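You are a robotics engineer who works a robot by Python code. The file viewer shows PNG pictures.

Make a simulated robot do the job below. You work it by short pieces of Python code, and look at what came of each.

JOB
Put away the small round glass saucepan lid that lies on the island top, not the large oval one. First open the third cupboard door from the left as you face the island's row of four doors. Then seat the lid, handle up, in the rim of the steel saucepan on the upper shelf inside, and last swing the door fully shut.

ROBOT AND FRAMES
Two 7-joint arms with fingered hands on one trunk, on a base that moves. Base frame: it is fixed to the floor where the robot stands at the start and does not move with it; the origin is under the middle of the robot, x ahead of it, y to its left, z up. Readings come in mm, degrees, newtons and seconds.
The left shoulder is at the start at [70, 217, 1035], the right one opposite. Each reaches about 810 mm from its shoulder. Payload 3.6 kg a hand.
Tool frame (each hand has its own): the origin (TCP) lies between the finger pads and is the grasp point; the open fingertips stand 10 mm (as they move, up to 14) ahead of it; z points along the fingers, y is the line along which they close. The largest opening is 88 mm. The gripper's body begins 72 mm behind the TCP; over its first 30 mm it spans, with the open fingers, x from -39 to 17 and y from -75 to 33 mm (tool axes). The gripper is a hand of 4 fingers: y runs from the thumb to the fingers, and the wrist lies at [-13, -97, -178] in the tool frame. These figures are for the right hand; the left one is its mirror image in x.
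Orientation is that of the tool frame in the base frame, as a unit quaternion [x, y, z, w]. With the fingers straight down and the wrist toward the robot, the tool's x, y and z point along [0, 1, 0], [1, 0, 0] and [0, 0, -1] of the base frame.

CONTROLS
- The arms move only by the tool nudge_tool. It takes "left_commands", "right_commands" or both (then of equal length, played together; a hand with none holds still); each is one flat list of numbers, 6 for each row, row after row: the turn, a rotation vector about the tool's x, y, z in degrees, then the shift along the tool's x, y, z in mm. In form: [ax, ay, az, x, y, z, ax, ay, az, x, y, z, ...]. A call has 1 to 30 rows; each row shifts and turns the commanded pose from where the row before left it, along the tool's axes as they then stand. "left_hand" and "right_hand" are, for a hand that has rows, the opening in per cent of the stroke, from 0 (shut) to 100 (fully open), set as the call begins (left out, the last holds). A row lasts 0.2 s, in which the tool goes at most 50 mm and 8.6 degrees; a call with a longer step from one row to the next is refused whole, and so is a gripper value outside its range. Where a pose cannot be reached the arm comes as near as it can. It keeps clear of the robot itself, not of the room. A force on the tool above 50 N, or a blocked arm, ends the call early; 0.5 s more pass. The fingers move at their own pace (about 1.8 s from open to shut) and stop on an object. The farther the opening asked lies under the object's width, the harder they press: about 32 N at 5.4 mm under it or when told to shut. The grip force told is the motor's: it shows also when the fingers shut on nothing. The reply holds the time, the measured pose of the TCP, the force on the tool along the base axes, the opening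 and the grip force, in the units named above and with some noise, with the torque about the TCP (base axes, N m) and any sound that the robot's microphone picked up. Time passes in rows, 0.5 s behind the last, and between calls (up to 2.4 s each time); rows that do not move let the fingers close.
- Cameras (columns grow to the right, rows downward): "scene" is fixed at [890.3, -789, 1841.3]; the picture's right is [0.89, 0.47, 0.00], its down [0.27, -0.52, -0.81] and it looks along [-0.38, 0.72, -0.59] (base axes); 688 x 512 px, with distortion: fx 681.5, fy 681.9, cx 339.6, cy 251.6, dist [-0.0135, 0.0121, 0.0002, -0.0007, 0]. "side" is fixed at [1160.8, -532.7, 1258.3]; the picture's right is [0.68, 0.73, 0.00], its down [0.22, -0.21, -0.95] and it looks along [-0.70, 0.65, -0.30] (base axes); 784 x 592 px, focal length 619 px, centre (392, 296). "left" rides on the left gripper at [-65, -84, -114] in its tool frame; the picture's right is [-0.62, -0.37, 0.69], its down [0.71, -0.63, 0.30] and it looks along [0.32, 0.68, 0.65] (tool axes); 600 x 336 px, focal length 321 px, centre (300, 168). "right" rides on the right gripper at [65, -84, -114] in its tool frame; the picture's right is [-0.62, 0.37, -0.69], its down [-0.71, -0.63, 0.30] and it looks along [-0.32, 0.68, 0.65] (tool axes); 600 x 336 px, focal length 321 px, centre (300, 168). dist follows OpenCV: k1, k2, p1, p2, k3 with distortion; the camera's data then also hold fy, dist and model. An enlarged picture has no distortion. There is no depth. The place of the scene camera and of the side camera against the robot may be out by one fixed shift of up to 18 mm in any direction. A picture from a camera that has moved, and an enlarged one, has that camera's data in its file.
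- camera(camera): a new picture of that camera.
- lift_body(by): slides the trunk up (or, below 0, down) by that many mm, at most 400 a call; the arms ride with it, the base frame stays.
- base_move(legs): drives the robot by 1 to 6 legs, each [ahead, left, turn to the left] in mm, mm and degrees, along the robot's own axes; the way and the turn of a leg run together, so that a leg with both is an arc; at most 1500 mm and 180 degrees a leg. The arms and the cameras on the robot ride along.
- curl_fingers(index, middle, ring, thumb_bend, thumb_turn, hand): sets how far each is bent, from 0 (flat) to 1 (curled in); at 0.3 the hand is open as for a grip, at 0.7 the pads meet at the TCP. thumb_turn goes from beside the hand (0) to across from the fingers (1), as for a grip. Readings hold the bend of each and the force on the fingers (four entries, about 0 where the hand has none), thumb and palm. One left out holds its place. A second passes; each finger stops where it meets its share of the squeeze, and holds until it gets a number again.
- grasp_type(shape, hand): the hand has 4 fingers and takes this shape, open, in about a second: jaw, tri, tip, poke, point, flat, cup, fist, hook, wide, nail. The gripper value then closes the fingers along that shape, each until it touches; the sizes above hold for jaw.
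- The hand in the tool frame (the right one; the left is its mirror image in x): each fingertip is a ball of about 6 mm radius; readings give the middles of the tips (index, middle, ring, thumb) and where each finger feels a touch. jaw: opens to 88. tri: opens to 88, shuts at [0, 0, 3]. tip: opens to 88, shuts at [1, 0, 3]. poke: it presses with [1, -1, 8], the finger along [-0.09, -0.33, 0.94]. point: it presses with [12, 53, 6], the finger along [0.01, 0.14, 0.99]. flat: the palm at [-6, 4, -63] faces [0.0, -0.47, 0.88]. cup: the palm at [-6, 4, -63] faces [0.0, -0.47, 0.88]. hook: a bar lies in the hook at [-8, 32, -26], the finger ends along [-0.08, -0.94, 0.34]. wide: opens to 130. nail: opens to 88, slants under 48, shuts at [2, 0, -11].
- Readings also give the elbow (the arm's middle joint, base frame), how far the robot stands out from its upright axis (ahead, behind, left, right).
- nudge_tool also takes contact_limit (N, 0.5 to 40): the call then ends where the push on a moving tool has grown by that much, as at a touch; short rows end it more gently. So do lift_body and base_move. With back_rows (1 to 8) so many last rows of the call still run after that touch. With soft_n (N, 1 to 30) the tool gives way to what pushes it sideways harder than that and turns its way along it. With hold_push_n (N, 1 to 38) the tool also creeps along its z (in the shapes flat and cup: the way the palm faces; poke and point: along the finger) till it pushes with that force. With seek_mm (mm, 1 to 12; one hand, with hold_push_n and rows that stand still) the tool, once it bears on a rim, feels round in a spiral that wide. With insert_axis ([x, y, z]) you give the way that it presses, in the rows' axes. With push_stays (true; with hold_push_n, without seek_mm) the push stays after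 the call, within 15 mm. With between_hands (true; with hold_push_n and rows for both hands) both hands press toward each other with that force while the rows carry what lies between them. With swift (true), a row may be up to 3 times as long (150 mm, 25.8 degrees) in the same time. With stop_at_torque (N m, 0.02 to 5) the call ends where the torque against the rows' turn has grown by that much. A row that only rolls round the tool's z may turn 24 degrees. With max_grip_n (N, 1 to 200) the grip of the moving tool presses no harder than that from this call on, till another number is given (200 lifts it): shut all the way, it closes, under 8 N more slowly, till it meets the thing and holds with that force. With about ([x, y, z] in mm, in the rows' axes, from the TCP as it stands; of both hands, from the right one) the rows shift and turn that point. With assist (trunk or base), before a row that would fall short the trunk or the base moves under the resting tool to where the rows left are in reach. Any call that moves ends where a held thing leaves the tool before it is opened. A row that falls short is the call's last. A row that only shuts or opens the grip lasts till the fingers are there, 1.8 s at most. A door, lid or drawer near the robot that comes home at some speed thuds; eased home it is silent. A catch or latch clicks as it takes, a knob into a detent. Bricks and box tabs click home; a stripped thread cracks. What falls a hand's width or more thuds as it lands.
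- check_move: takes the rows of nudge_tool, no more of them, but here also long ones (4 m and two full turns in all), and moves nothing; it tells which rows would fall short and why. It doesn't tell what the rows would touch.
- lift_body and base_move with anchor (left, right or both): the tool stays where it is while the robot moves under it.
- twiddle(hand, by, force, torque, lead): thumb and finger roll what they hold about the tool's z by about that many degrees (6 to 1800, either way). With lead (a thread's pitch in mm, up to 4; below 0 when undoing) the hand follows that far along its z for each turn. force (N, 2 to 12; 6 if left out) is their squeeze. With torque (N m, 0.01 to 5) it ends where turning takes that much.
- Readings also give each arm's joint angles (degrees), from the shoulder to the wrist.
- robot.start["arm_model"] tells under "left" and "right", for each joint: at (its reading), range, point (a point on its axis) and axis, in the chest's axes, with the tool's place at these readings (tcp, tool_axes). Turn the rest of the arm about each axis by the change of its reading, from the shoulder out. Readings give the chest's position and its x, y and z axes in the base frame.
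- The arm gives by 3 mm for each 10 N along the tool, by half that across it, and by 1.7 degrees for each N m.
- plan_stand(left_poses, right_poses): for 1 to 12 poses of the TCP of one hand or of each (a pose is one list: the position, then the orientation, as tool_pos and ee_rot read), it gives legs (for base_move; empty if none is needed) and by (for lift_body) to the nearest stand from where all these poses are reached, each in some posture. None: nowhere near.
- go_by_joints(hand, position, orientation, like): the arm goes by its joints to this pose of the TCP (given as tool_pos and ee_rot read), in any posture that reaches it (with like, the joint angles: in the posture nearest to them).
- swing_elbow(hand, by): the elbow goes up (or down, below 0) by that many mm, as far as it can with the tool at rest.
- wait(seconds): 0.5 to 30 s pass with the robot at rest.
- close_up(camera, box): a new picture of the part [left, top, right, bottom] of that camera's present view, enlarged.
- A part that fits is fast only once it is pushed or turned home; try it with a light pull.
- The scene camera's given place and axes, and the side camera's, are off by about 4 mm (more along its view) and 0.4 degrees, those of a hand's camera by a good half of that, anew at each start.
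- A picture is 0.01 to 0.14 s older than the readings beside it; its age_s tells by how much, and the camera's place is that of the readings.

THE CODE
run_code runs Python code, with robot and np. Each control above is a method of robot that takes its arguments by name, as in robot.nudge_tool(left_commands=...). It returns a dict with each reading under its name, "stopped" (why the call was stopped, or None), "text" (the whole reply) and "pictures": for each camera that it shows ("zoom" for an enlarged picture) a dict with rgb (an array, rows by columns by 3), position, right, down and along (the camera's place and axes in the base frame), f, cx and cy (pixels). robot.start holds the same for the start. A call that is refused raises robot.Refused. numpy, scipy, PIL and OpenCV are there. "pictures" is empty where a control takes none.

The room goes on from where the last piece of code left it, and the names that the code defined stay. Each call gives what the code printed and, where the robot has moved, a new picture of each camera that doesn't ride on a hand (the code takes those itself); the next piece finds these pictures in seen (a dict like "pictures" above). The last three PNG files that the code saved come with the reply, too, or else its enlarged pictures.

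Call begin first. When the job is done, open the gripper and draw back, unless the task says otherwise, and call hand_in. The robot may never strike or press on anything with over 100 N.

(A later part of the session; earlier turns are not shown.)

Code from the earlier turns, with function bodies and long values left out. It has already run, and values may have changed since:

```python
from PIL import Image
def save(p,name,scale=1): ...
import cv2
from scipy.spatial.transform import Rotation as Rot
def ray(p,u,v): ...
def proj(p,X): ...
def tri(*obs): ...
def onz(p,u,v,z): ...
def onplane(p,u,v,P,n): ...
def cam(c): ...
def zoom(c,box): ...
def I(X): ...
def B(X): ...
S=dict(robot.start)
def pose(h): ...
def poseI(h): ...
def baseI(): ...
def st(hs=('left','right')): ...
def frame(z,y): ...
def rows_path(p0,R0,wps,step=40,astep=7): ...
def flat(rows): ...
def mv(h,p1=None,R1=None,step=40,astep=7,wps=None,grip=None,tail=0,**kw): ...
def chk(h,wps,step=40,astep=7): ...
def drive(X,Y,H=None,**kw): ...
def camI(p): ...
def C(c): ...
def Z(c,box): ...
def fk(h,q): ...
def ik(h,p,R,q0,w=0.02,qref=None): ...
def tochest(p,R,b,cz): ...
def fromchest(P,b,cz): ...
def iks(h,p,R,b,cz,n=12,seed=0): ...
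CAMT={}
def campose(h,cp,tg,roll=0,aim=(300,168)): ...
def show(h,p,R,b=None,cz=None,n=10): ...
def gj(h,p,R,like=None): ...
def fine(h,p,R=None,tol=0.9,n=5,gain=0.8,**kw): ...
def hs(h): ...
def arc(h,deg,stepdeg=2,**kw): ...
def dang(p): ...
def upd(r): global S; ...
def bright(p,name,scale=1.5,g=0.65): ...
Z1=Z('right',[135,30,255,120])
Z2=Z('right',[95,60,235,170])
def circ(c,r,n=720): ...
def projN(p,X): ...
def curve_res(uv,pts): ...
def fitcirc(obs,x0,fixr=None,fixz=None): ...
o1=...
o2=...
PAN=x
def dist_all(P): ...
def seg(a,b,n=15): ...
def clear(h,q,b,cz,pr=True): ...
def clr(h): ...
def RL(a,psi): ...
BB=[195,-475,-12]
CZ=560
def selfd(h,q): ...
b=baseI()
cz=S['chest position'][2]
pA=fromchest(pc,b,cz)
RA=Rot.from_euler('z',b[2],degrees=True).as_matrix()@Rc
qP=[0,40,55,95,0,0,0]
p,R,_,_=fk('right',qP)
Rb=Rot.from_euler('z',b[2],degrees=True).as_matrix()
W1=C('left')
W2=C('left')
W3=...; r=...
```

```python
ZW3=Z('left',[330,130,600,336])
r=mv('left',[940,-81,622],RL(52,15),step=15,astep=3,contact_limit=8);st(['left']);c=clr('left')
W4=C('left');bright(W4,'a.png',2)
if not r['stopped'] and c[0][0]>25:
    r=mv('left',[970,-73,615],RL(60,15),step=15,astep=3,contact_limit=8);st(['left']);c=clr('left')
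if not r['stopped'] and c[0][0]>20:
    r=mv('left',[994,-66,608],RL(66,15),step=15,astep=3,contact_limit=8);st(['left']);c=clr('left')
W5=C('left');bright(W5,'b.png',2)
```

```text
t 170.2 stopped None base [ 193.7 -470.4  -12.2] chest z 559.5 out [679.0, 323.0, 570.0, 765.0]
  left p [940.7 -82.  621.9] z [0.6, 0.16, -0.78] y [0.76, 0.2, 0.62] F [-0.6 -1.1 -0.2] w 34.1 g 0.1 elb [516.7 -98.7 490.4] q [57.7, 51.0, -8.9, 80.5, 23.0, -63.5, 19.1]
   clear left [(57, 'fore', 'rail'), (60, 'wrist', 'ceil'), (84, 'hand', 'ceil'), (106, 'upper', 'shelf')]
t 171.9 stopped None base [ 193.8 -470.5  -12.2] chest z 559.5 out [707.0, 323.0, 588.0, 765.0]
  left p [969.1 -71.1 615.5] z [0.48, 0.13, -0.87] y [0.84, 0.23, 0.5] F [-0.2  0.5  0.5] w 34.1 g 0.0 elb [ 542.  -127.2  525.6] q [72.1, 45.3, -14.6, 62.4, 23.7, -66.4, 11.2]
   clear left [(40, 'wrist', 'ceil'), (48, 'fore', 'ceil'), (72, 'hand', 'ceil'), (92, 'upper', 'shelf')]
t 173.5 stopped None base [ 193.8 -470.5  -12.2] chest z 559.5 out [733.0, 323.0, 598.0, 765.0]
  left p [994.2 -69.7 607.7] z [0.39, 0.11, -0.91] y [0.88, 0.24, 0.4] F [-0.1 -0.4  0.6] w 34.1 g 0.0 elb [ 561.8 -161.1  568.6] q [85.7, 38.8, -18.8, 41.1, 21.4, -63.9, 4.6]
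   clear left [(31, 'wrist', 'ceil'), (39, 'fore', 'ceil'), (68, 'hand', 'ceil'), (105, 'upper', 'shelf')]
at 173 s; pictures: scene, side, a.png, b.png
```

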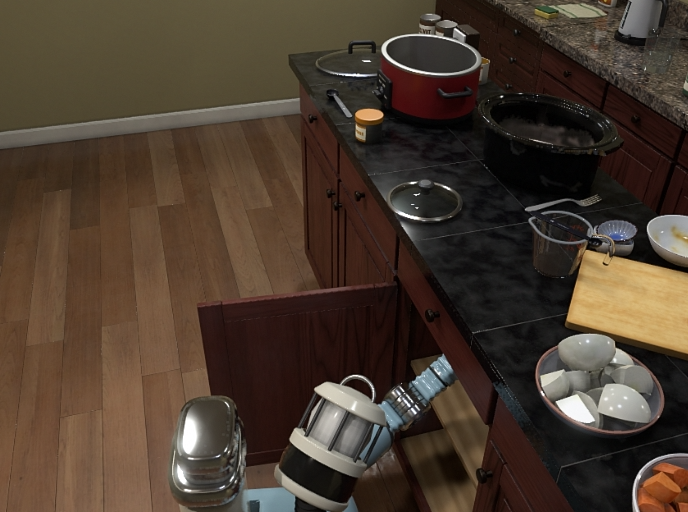

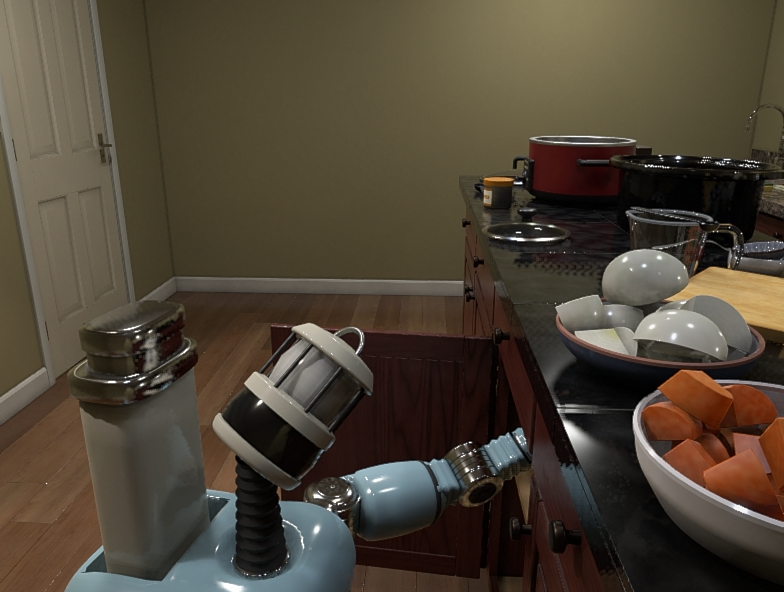

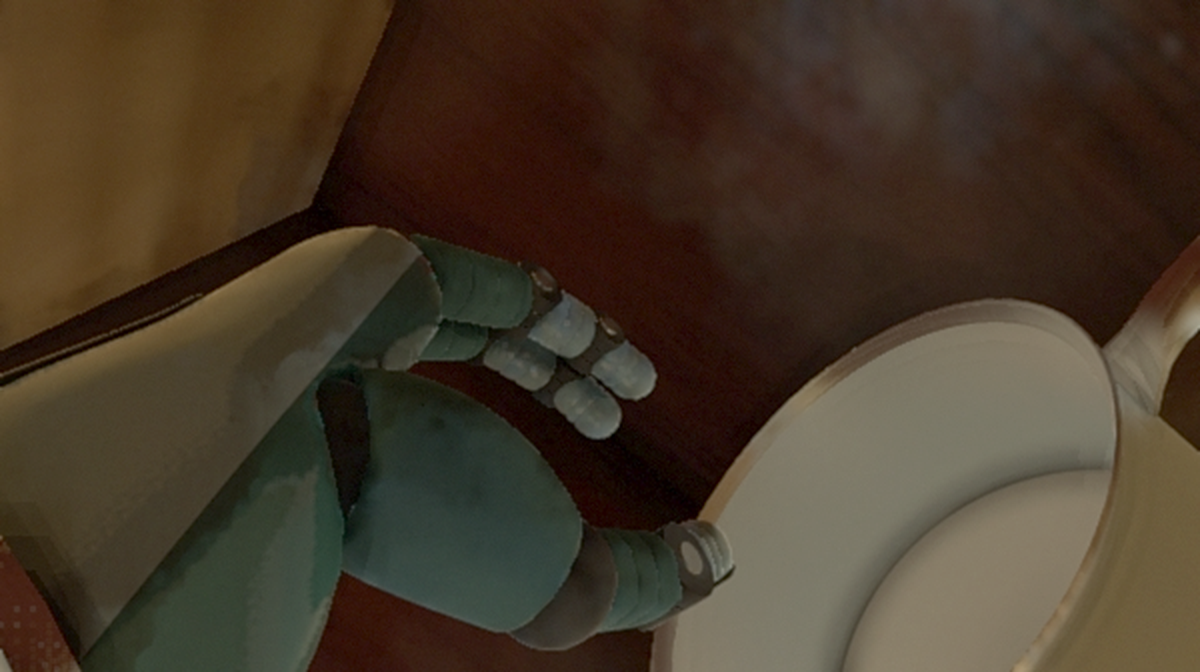

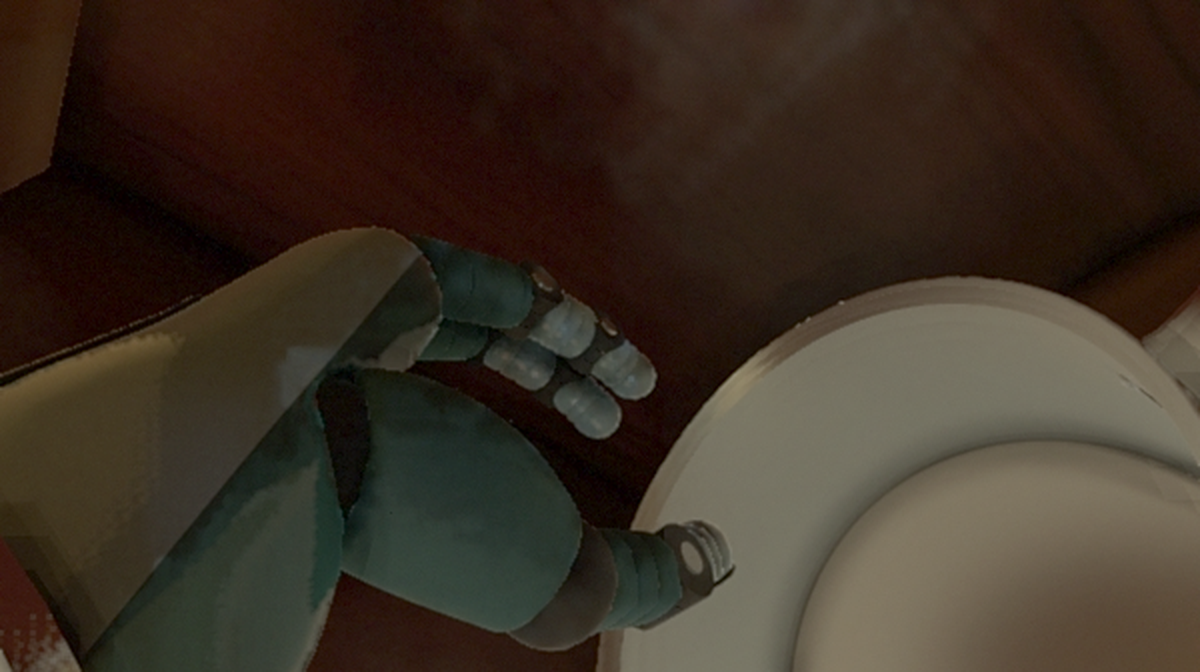

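```python
pw5=np.array([(598,668),(632,527),(670,445),(720,385),(800,322),(880,288),(960,276),(1050,290),(1110,317),(1143,342)])/2
pw4=np.array([(650,668),(697,520),(750,440),(810,378),(880,331),(950,303),(1000,298),(1060,311),(1102,350)])/2
pw3=np.array([(690,622),(727,527),(790,440),(860,375),(940,320),(1020,289),(1055,305)])/2
pw2=np.array([(753,483),(790,408),(860,332),(940,267),(1010,231),(1029,243)])/2
x,f=fitcirc([(W2,pw2),(W3,pw3),(W4,pw4),(W5,pw5)],PAN);print(x,f)
x2,f=fitcirc([(W3,pw3),(W4,pw4),(W5,pw5)],PAN);print(x2)
x3,f=fitcirc([(Z1,o1),(Z2,o2),(W2,pw2),(W3,pw3),(W4,pw4),(W5,pw5)],PAN);print(x3,np.abs(f).max())
def over(p,curves,name,scale=2,g=0.65,marks=()):
    im=(255*(p['rgb']/255.)**g).astype(np.uint8); im=cv2.resize(im,None,fx=scale,fy=scale,interpolation=cv2.INTER_CUBIC)
    cols=[(0,255,0),(255,0,255),(0,255,255),(255,255,0)]
    for j,X in enumerate(curves):
        ok=(X-p['position'])@p['along']>5
        for u in (projN(p,X[ok])*scale)[::4]:
            if np.abs(u).max()<5000: cv2.circle(im,(int(round(u[0])),int(round(u[1]))),1,cols[j%4],-1)
    for X in marks:
        u=proj(p,X)*scale; cv2.drawMarker(im,(int(u[0]),int(u[1])),(255,0,0),cv2.MARKER_CROSS,12,1)
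    Image.fromarray(im).save(name)
pT,RT=poseI('left')
over(ZW3,[circ(x[:3],x[3])],'a.png',2);over(W4,[circ(x[:3],x[3])],'b.png');over(W5,[circ(x[:3],x[3])],'c.png',marks=[pT+RT@np.array(t) for t in S['left_fingertips']])
PANL=x
```

```text
[999.  -67.4 546.4  90.8] [ 0.2 -1.  -0.9 -0.3  0.1  0.8  1.5  1.1 -0.8 -0.3  0.4 -0.1 -0.6 -0.9  0.7  0.4  0.3  1.2  1.7  2.5  2.   0.5 -0.7 -0.3 -1.6 -1.  -0.5 -0.1 -0.3 -0.8 -1.6
 -1.7]
[1000.2  -66.4  545.2   91.7]
[992.5 -69.8 552.   88.7] 4.965882847539421
at 173 s; pictures: a.png, b.png, c.png
```

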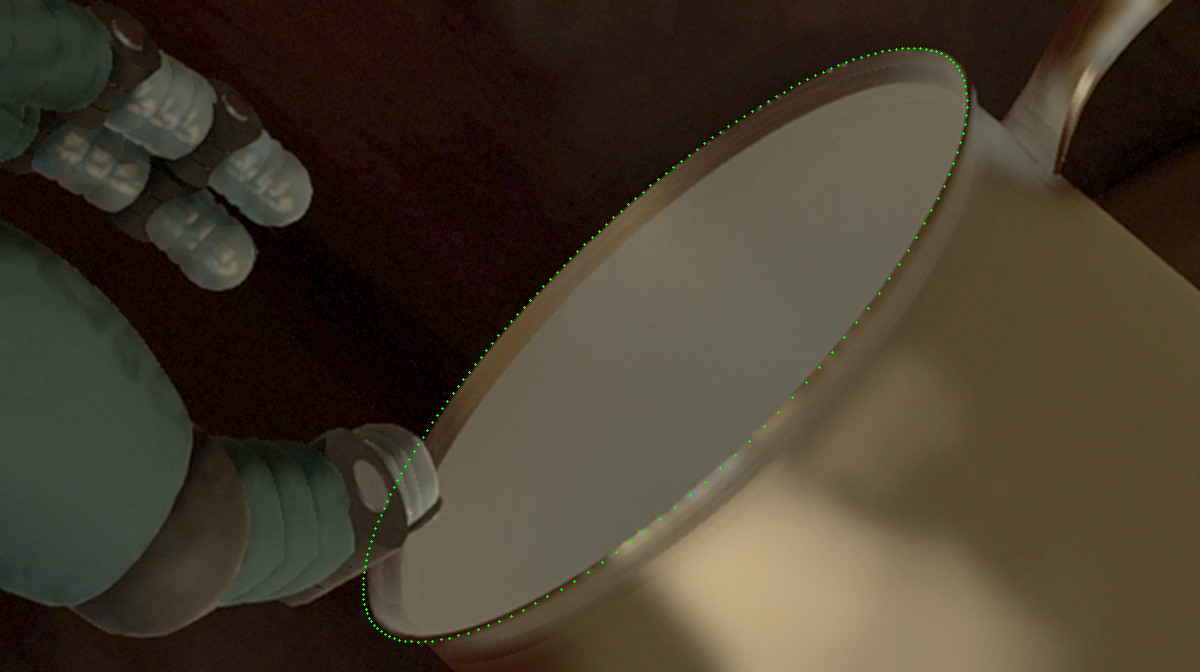

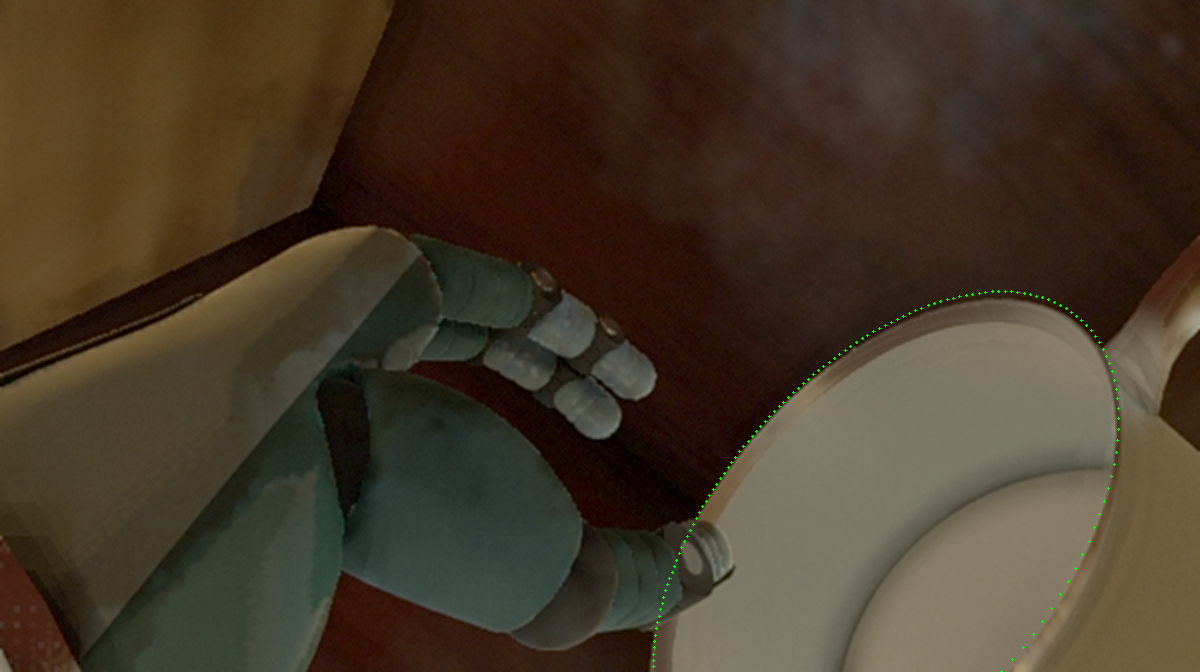

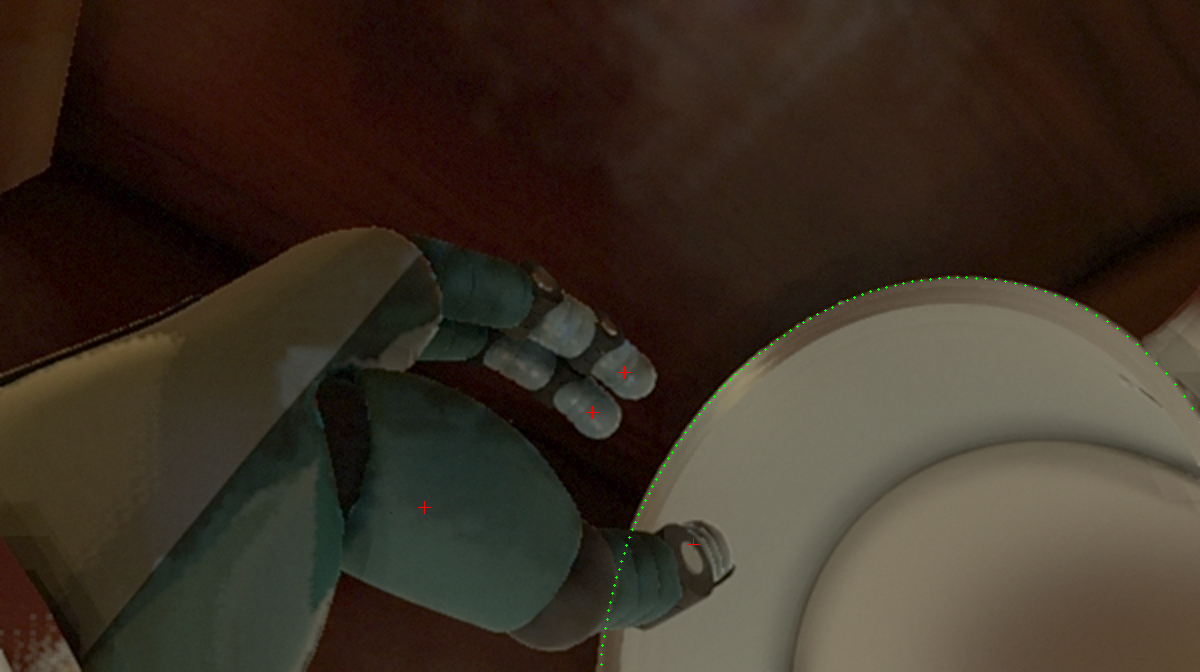

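```python
def retreat_arm():
    for p,a in(([970,-73,617],60),([940,-81,622],52),([882,-90,615],40)):
        r=mv('left',p,RL(a,15),step=15,astep=3,contact_limit=8);st(['left']);c=clr('left')
        if r['stopped'] or c[0][0]<15: return False
    return True
if retreat_arm():
    drive(-250,-475,None);st();clr('left')
for bb,cz in(([120,-400,15],1150),([150,-380,10],1100),([100,-330,0],1100)):
  for psi in(30,45):
    print(bb,cz,psi)
    for q,m,e in iks('left',[671,78,1030],RL(66,psi),bb,cz,5)[:2]: print('   q',q,round(m),e); clear('left',q,bb,cz)
```

```text
t 175.0 stopped None base [ 193.8 -470.5  -12.2] chest z 559.7 out [708.0, 323.0, 589.0, 765.0]
  left p [969.4 -70.5 614.9] z [0.48, 0.13, -0.87] y [0.84, 0.23, 0.5] F [0.6 0.1 0.6] w 34.1 g 0.1 elb [ 541.2 -125.4  526.4] q [72.3, 46.2, -16.0, 62.3, 24.6, -65.5, 11.7]
   clear left [(41, 'wrist', 'ceil'), (49, 'fore', 'ceil'), (72, 'hand', 'ceil'), (94, 'upper', 'shelf')]
t 176.8 stopped None base [ 193.8 -470.5  -12.2] chest z 559.6 out [678.0, 323.0, 571.0, 765.0]
  left p [940.1 -81.  623.8] z [0.59, 0.16, -0.79] y [0.76, 0.21, 0.62] F [ 0.6  0.2 -0.1] w 34.1 g 0.0 elb [512.1 -96.9 494.9] q [57.9, 52.2, -10.1, 80.5, 24.3, -63.4, 19.9]
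   clear left [(56, 'fore', 'rail'), (60, 'wrist', 'ceil'), (84, 'hand', 'ceil'), (109, 'upper', 'shelf')]
t 179.6 stopped None base [ 193.8 -470.5  -12.2] chest z 558.0 out [620.0, 323.0, 545.0, 765.0]
  left p [881.7 -90.3 613.8] z [0.74, 0.2, -0.64] y [0.62, 0.16, 0.77] F [-0.1  0.4  0.2] w 34.1 g 0.0 elb [445.1 -57.8 451. ] q [27.6, 59.2, 8.4, 104.3, 19.3, -56.1, 33.3]
   clear left [(45, 'wrist', 'rail'), (53, 'fore', 'rail'), (79, 'upper', 'door'), (85, 'hand', 'rail')]
t 185.6 stopped None base [-253.3 -476.7  -11.9] chest z 558.0 out [620.0, 319.0, 547.0, 765.0]
  left p [432.6 -96.7 614.7] z [0.74, 0.2, -0.65] y [0.62, 0.16, 0.76] F [-0.1 -0.4  0.2] w 34.1 g 0.1 elb [ -2.6 -63.5 448. ] q [27.6, 59.3, 8.4, 104.2, 19.4, -56.1, 33.2]
  right p [  -20.9 -1287.5   625.4] z [0.29, -0.96, 0.04] y [0.34, 0.14, 0.93] F [ 0.2 -0.8  0.4] w 87.7 g 0.0 elb [-257.1 -898.7  360.4] q [-0.2, 39.7, 55.2, 95.9, -7.5, -0.7, 7.3]
   clear left [(132, 'fing', 'door'), (144, 'hand', 'door'), (153, 'upper', 'door'), (157, 'fore', 'door')]
[120, -400, 15] 1150 30
   q [ 40.7  42.6 -22.3  99.5  18.4 -70.8  37.6] 44 [ 237.9   42.3 1007.3]
   clear left [(16, 'fing', 'top'), (66, 'hand', 'top'), (93, 'cam', 'top'), (129, 'wrist', 'top')]
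   q [ 37.1  33.9 -13.5  99.5  12.9 -73.   29.4] 42 [251.   14.  980.6]
   clear left [(16, 'fing', 'top'), (66, 'hand', 'top'), (93, 'cam', 'top'), (130, 'wrist', 'top')]
[120, -400, 15] 1150 45
   q [ 38.5  21.  -10.9  97.3  -9.1 -81.7  34.2] 33 [285.4 -33.5 963.7]
   clear left [(16, 'fing', 'top'), (66, 'hand', 'top'), (93, 'cam', 'top'), (117, 'fore', 'top')]
   q [ 42.9  33.8 -23.1  97.3   1.3 -82.5  46. ] 32 [268.5  14.5 994.9]
   clear left [(16, 'fing', 'top'), (66, 'hand', 'top'), (93, 'cam', 'top'), (123, 'wrist', 'top')]
[150, -380, 10] 1100 30
   q [ 33.2  45.1  -6.8 112.4  20.2 -83.   33.9] 32 [278.   60.1 950.1]
   clear left [(16, 'fing', 'top'), (66, 'hand', 'top'), (93, 'cam', 'top'), (127, 'fore', 'top')]
   q [-24.3 117.6  22.6 112.4  49.1 -49.8  82.5] 29 [ 219.8   96.9 1215.1]
   clear left [(16, 'fing', 'top'), (66, 'hand', 'top'), (93, 'cam', 'top'), (130, 'wrist', 'top')]
[150, -380, 10] 1100 45
   q [ 36.4  28.3  -5.6 110.4  -4.8 -93.9  33. ] 21 [325.3   2.3 919.8]
   clear left [(16, 'fing', 'top'), (66, 'hand', 'top'), (93, 'cam', 'top'), (102, 'fore', 'top')]
   q [-30.5 126.3  27.4 110.4  51.3 -63.8  96.4] 21 [ 253.3   77.4 1237.7]
   clear left [(16, 'fing', 'top'), (66, 'hand', 'top'), (93, 'cam', 'top'), (123, 'wrist', 'top')]
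[100, -330, 0] 1100 30
   q [-18.9 112.1  18.7 113.6  46.9 -58.5  83.4] 30 [ 232.7  140.5 1197.9]
   clear left [(16, 'fing', 'top'), (66, 'hand', 'top'), (93, 'cam', 'top'), (129, 'wrist', 'top')]
   q [ 29.   41.6   1.2 113.6  12.  -88.   32.9] 27 [295.7  71.8 933.3]
   clear left [(16, 'fing', 'top'), (66, 'hand', 'top'), (93, 'cam', 'top'), (122, 'fore', 'top')]
[100, -330, 0] 1100 45
   q [ 34.6  26.5   0.1 110.5 -12.7 -96.5  32.1] 19 [334.7  10.9 912.3]
   clear left [(16, 'fing', 'top'), (66, 'hand', 'top'), (93, 'cam', 'top'), (98, 'fore', 'top')]
   q [ 37.3  46.3 -12.8 110.5   4.3 -97.7  49.6] 17 [311.4  83.  961.1]
   clear left [(16, 'fing', 'top'), (66, 'hand', 'top'), (93, 'cam', 'top'), (113, 'fore', 'top')]
at 186 s; pictures: scene, side
```

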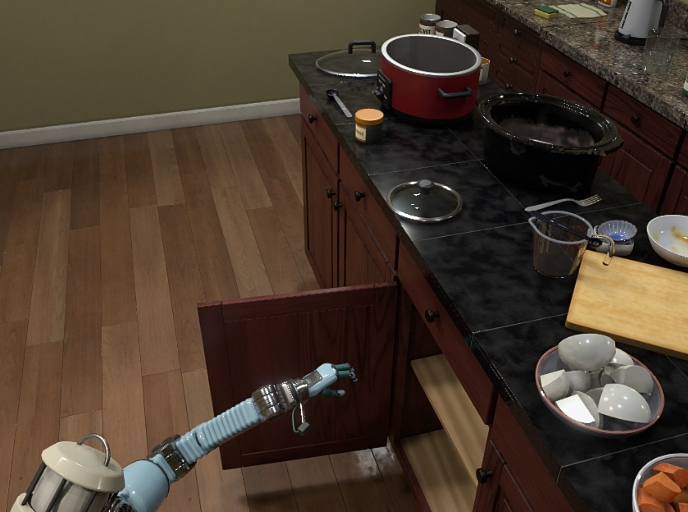

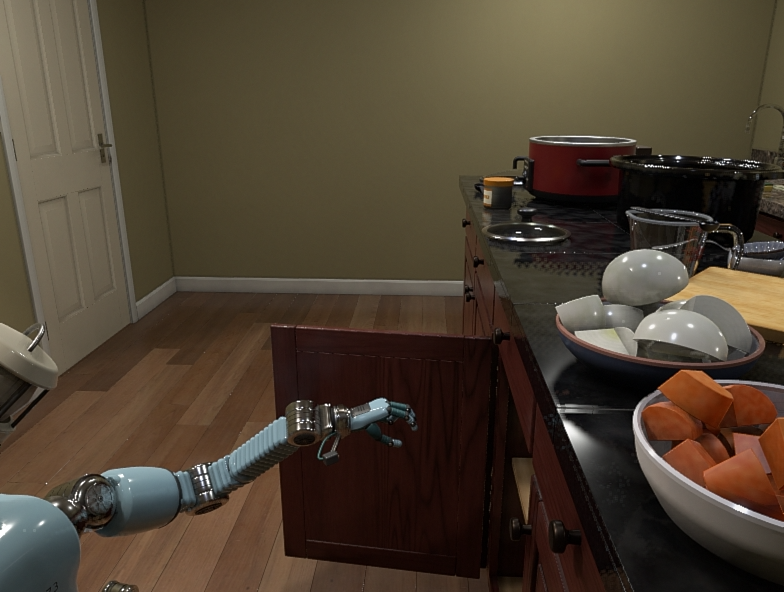

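```python
upd(robot.lift_body(by=300));upd(robot.lift_body(by=290));st(['left'])
mv('left',[400,-70,1150],RL(68,10),grip=80);st(['left'])
drive(10,-360,None);st();clr('left')
mv('left',[671,78,1110],RL(68,10),tail=1);st(['left']);clr('left')
G1=C('left');bright(G1,'a.png',2,0.8)
Bz=Z('side',[465,160,595,260]);bright(Bz,'b.png',1,0.8)
Z3=Z('scene',[365,140,485,230]);bright(Z3,'c.png',1,0.8)
```

```text
t 193.8 stopped None base [-253.2 -476.6  -11.9] chest z 1147.0 out [621.0, 319.0, 546.0, 765.0]
  left p [ 433.7  -95.9 1203.1] z [0.74, 0.2, -0.65] y [0.62, 0.16, 0.76] F [ 0.7 -0.3  0.1] w 34.1 g 0.1 elb [  -2.   -61.6 1038.3] q [27.9, 59.4, 8.3, 104.1, 19.5, -56.2, 33.0]
t 195.2 stopped None base [-253.2 -476.6  -11.9] chest z 1147.1 out [602.0, 319.0, 572.0, 765.0]
  left p [ 397.8  -69.8 1150.7] z [0.37, 0.06, -0.92] y [0.91, 0.16, 0.38] F [-0.5  0.1  0.4] w 70.9 g 0.1 elb [  -5.8  -45.1 1074.4] q [33.4, 66.9, 6.3, 95.1, 47.0, -75.6, 19.3]
t 199.3 stopped None base [   3.  -359.4  -11.8] chest z 1146.3 out [602.0, 320.0, 572.0, 764.0]
  left p [ 658.3   49.3 1149. ] z [0.37, 0.07, -0.93] y [0.91, 0.16, 0.37] F [ 0.9 -0.8  0.5] w 70.9 g 0.0 elb [ 255.    72.5 1077.5] q [33.8, 66.9, 5.8, 95.1, 46.9, -75.8, 19.4]
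  right p [  241.5 -1168.9  1215.2] z [0.29, -0.95, 0.04] y [0.34, 0.14, 0.93] F [-0.1 -0.2  0. ] w 87.7 g 0.2 elb [   5.4 -779.5  951.3] q [-0.2, 39.8, 55.2, 96.0, -6.7, -0.9, 6.7]
   clear left [(137, 'fing', 'top'), (187, 'hand', 'top'), (220, 'cam', 'top'), (241, 'fore', 'top')]
t 200.3 stopped None base [   3.1 -359.3  -11.8] chest z 1145.9 out [608.0, 320.0, 602.0, 765.0]
  left p [ 672.4   78.  1111. ] z [0.37, 0.07, -0.93] y [0.91, 0.16, 0.37] F [ 0.1  0.4 -0.3] w 70.9 g 0.1 elb [ 247.1   71.2 1059.2] q [26.9, 65.2, 10.1, 90.7, 46.8, -69.3, 15.2]
   clear left [(99, 'fing', 'top'), (148, 'hand', 'top'), (180, 'cam', 'top'), (212, 'fore', 'top')]
at 200 s; pictures: scene, side, a.png, b.png, c.png
```

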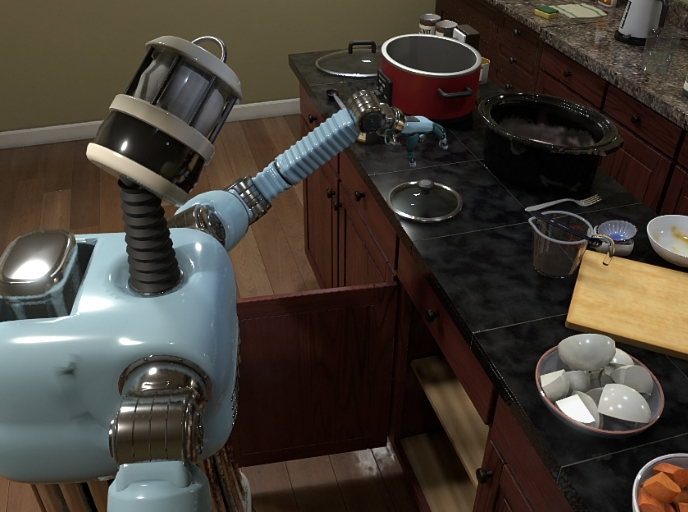

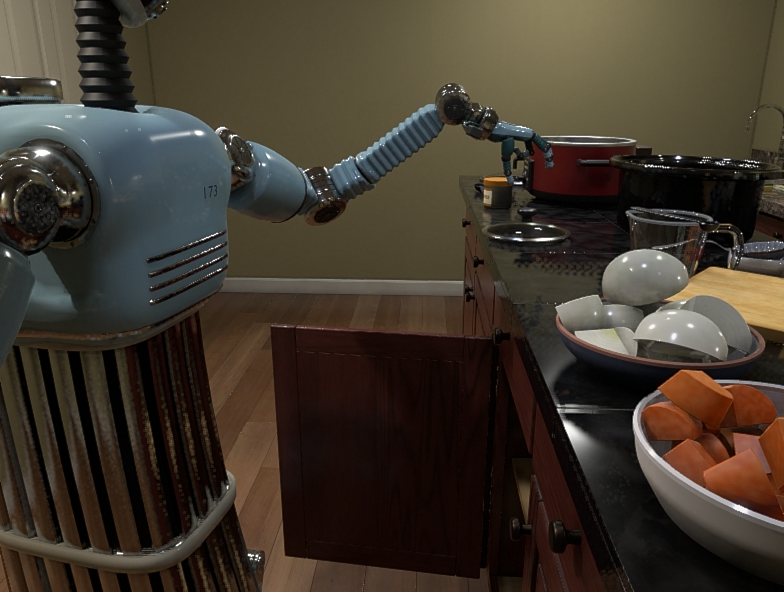

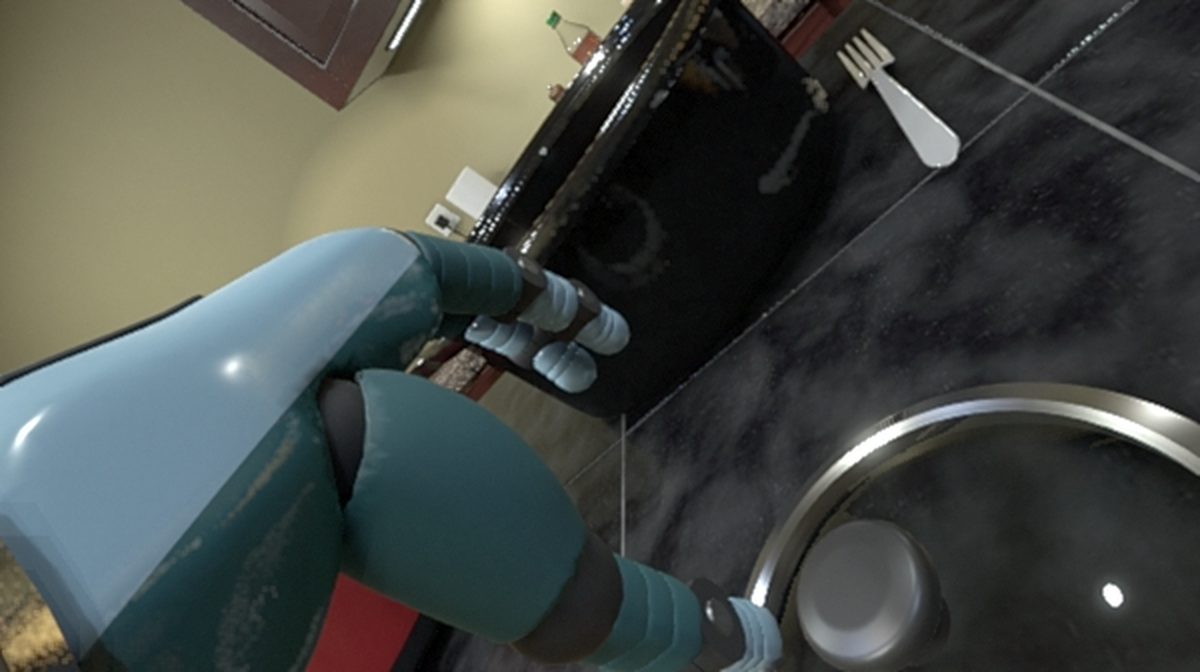

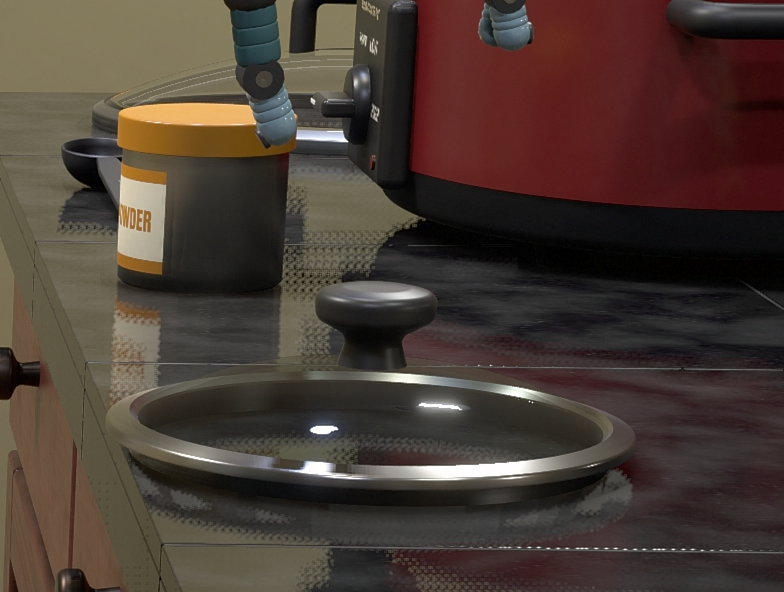

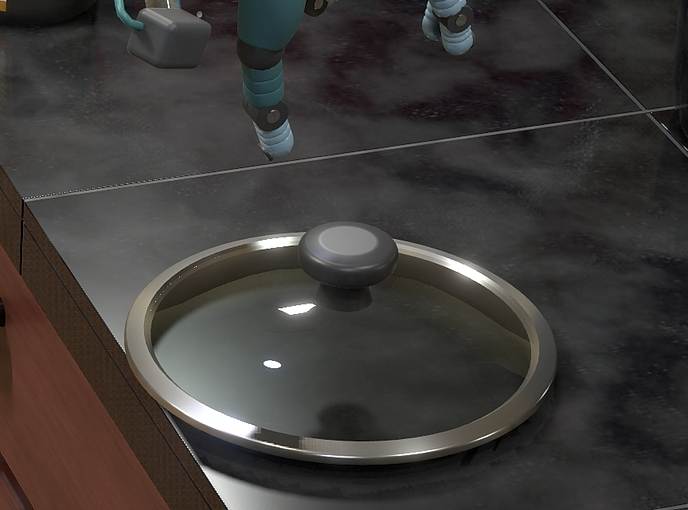

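```python
p,R=poseI('left');T=[p+R@np.array(t) for t in S['left_fingertips']];print(S['left_fingertips'])
t1=tri((Bz,276,127),(Z3,277,141));t2=tri((Bz,512,32),(Z3,457,40));print(t1[0]-T[3],t1[1],t2[0]-T[0],t2[1])
OFF2=(t1[0]-T[3]+t2[0]-T[0])/2
k=tri((Bz,377,288),(Z3,348,240));print('knob top',k,k[0]-OFF2)
s1=[(107,420),(636,441),(130,452),(220,473),(370,485),(520,480),(610,462)]
s2=[(125,338),(556,360),(150,398),(240,447),(370,464),(480,440),(535,400),(165,272),(240,240),(470,262),(530,302)]
x,f=fitcirc([(Bz,s1),(Z3,s2)],[670,78,993,91]);print(x,f,x[:3]-OFF2)
LIDF=x
kk=[(Bz,[(316,305),(438,307)]),(Z3,[(299,255),(398,255)])]
print(fitcirc(kk,[670,78,1036,21],fixz=1036)[0])
print('hand cam knob top',onz(G1,851/2,583/2,k[0][2]-OFF2[2]))
xl,f=fitcirc([(G1,np.array([(745,600),(790,510),(850,445),(920,402),(1020,381),(1120,390),(1198,420)])/2)],[671,78,988,91],fixr=x[3]);print(xl,f)
kc=k[0]
over(Bz,[circ(x[:3],x[3]),circ([kc[0],kc[1],1036],21),circ([kc[0],kc[1],1016],11.5),circ([x[0],x[1],985.7],83)],'a.png',1.5,0.8)
over(Z3,[circ(x[:3],x[3]),circ([kc[0],kc[1],1036],21),circ([kc[0],kc[1],1016],11.5),circ([x[0],x[1],985.7],83)],'b.png',1.5,0.8)
kz=Z('side',[505,197,550,231]);bright(kz,'c.png',1,0.7);print(kz['f'])
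```

```text
[[-7.2, 41.3, 2.8], [7.1, 40.5, 2.9], [20.7, -6.0, -46.0], [0.0, -42.6, 3.3]]
[-3.1 -1.8  7.6] [0.9 0.9] [-3.9 -3.4  7.1] [0.5 0.5]
knob top (array([ 670. ,   77.5, 1043.8]), array([0.5, 0.5])) [ 673.5   80.1 1036.5]
[669.9  78.6 994.1  90.3] [ 0.2  0.2 -2.4 -1.1  0.2  0.9  1.2  2.  -0.5 -0.7 -1.1 -0.9  0.5  1.7  0.5 -0.8 -1.3 -1.1] [673.4  81.2 986.7]
[670.1  72.7 992.2  21.9]
hand cam knob top [ 667.4   72.6 1036.5]
[666.2  71.7 988.3  91. ] [-0.6  0.7  0.6 -0.4 -0.3 -0.5  0.5]
9908.2
at 200 s; pictures: a.png, b.png, c.png
```

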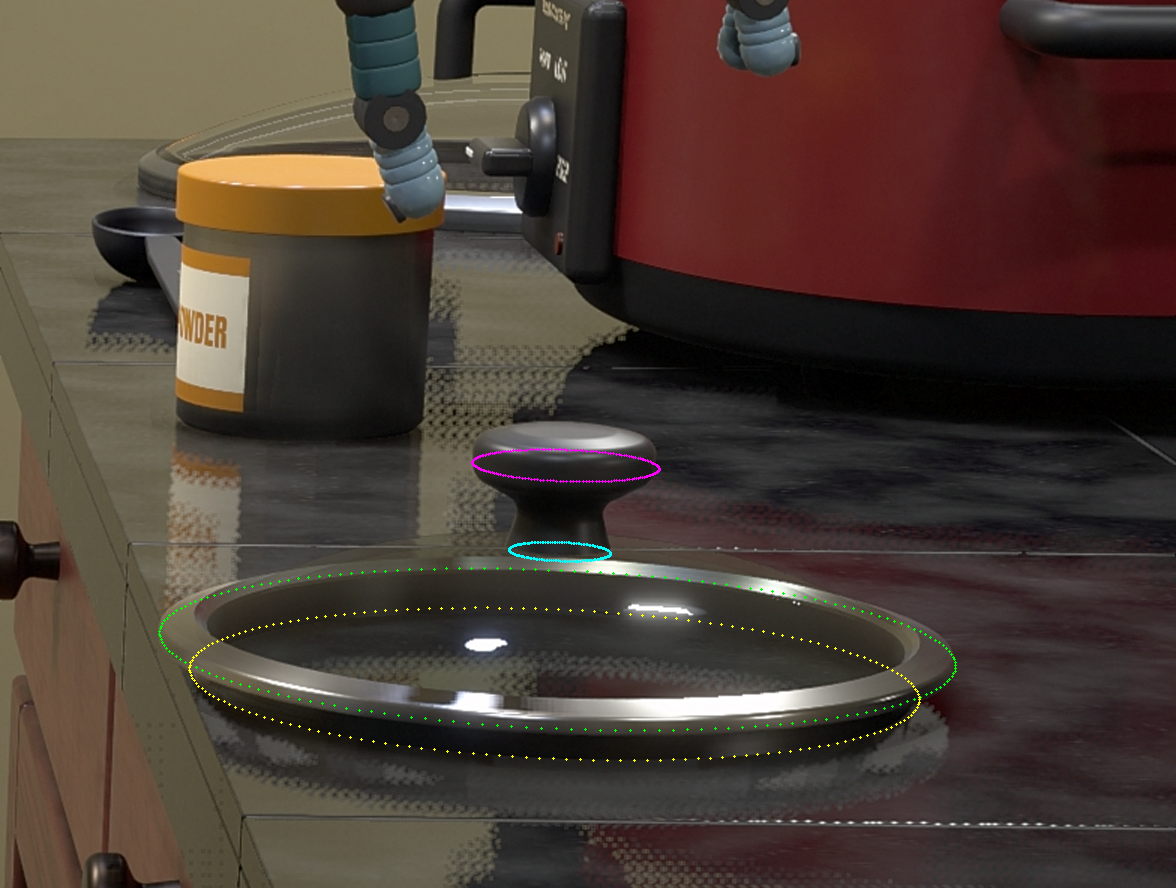

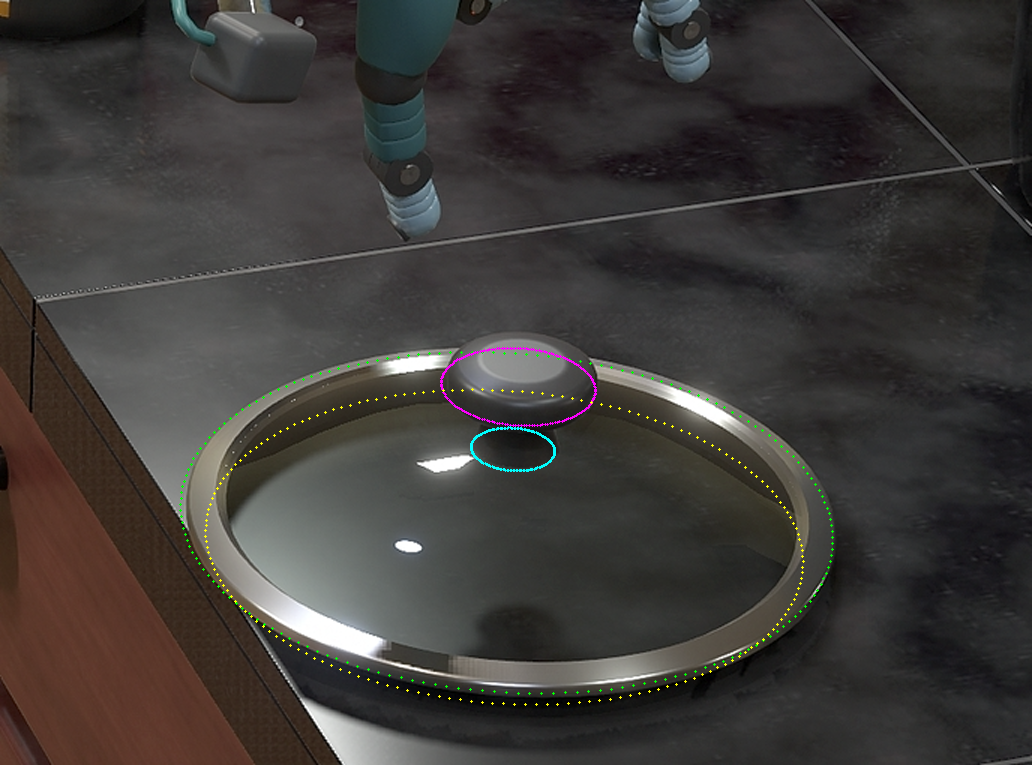

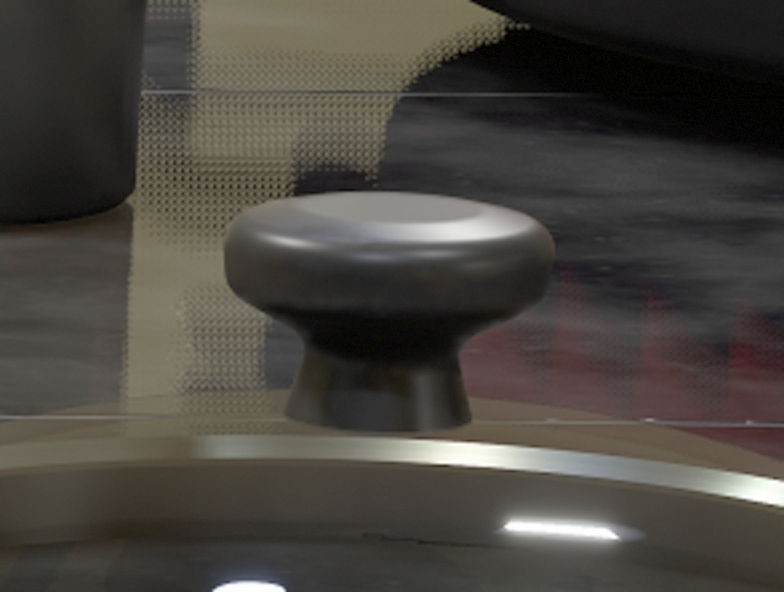

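```python
G1b=C('left')
print(G1['position'],G1b['position'],p+R@CAMT['left'][0], G1['age_s'])
kc=np.array([673.5,80.1,1036.5])
over(G1b,[circ(kc,12),circ(kc-[0,0,6],21),circ(kc-[0,0,49.5],90.3)],'a.png',2,0.8,marks=T)
mv('left',[671,77,1070],RL(68,10),step=15,tail=2);st(['left'])
p,R=poseI('left');T=[p+R@np.array(t) for t in S['left_fingertips']]
G2=C('left');over(G2,[circ(kc,12),circ(kc-[0,0,6],21),circ(kc-[0,0,49.5],90.3)],'b.png',2,0.8,marks=T)
Bz=Z('side',[485,165,575,233]);Z3=Z('scene',[385,140,470,203])
def fix(p,off):
    q=dict(p);q['position']=p['position']-off;return q
def side_by(ps,name,curves=(),marks=(),g=0.8):
    ims=[]
    for q in ps:
        over(q,curves,'/tmp/t.png',1,g,marks); ims.append(np.array(Image.open('/tmp/t.png')))
    h=max(i.shape[0] for i in ims)
    Image.fromarray(np.hstack([np.pad(i,((0,h-i.shape[0]),(0,0),(0,0))) for i in ims])).save(name)
side_by([fix(Bz,OFF2),fix(Z3,OFF2)],'c.png',[circ(kc,12)],T)
```

```text
[ 564.    -9.  1185.3] [ 564.    -9.  1185.3] [ 566.2   -6.9 1184.5] 0.022
t 201.4 stopped None base [   3.1 -359.3  -11.8] chest z 1145.9 out [606.0, 320.0, 601.0, 765.0]
  left p [ 668.7   76.2 1070. ] z [0.37, 0.06, -0.93] y [0.91, 0.16, 0.38] F [ 0.1  0.6 -0.3] w 70.9 g 0.1 elb [ 232.1   69.1 1035.7] q [17.2, 61.8, 16.2, 93.2, 44.9, -65.6, 14.7]
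at 201 s; pictures: scene, side, b.png, t.png, c.png
```

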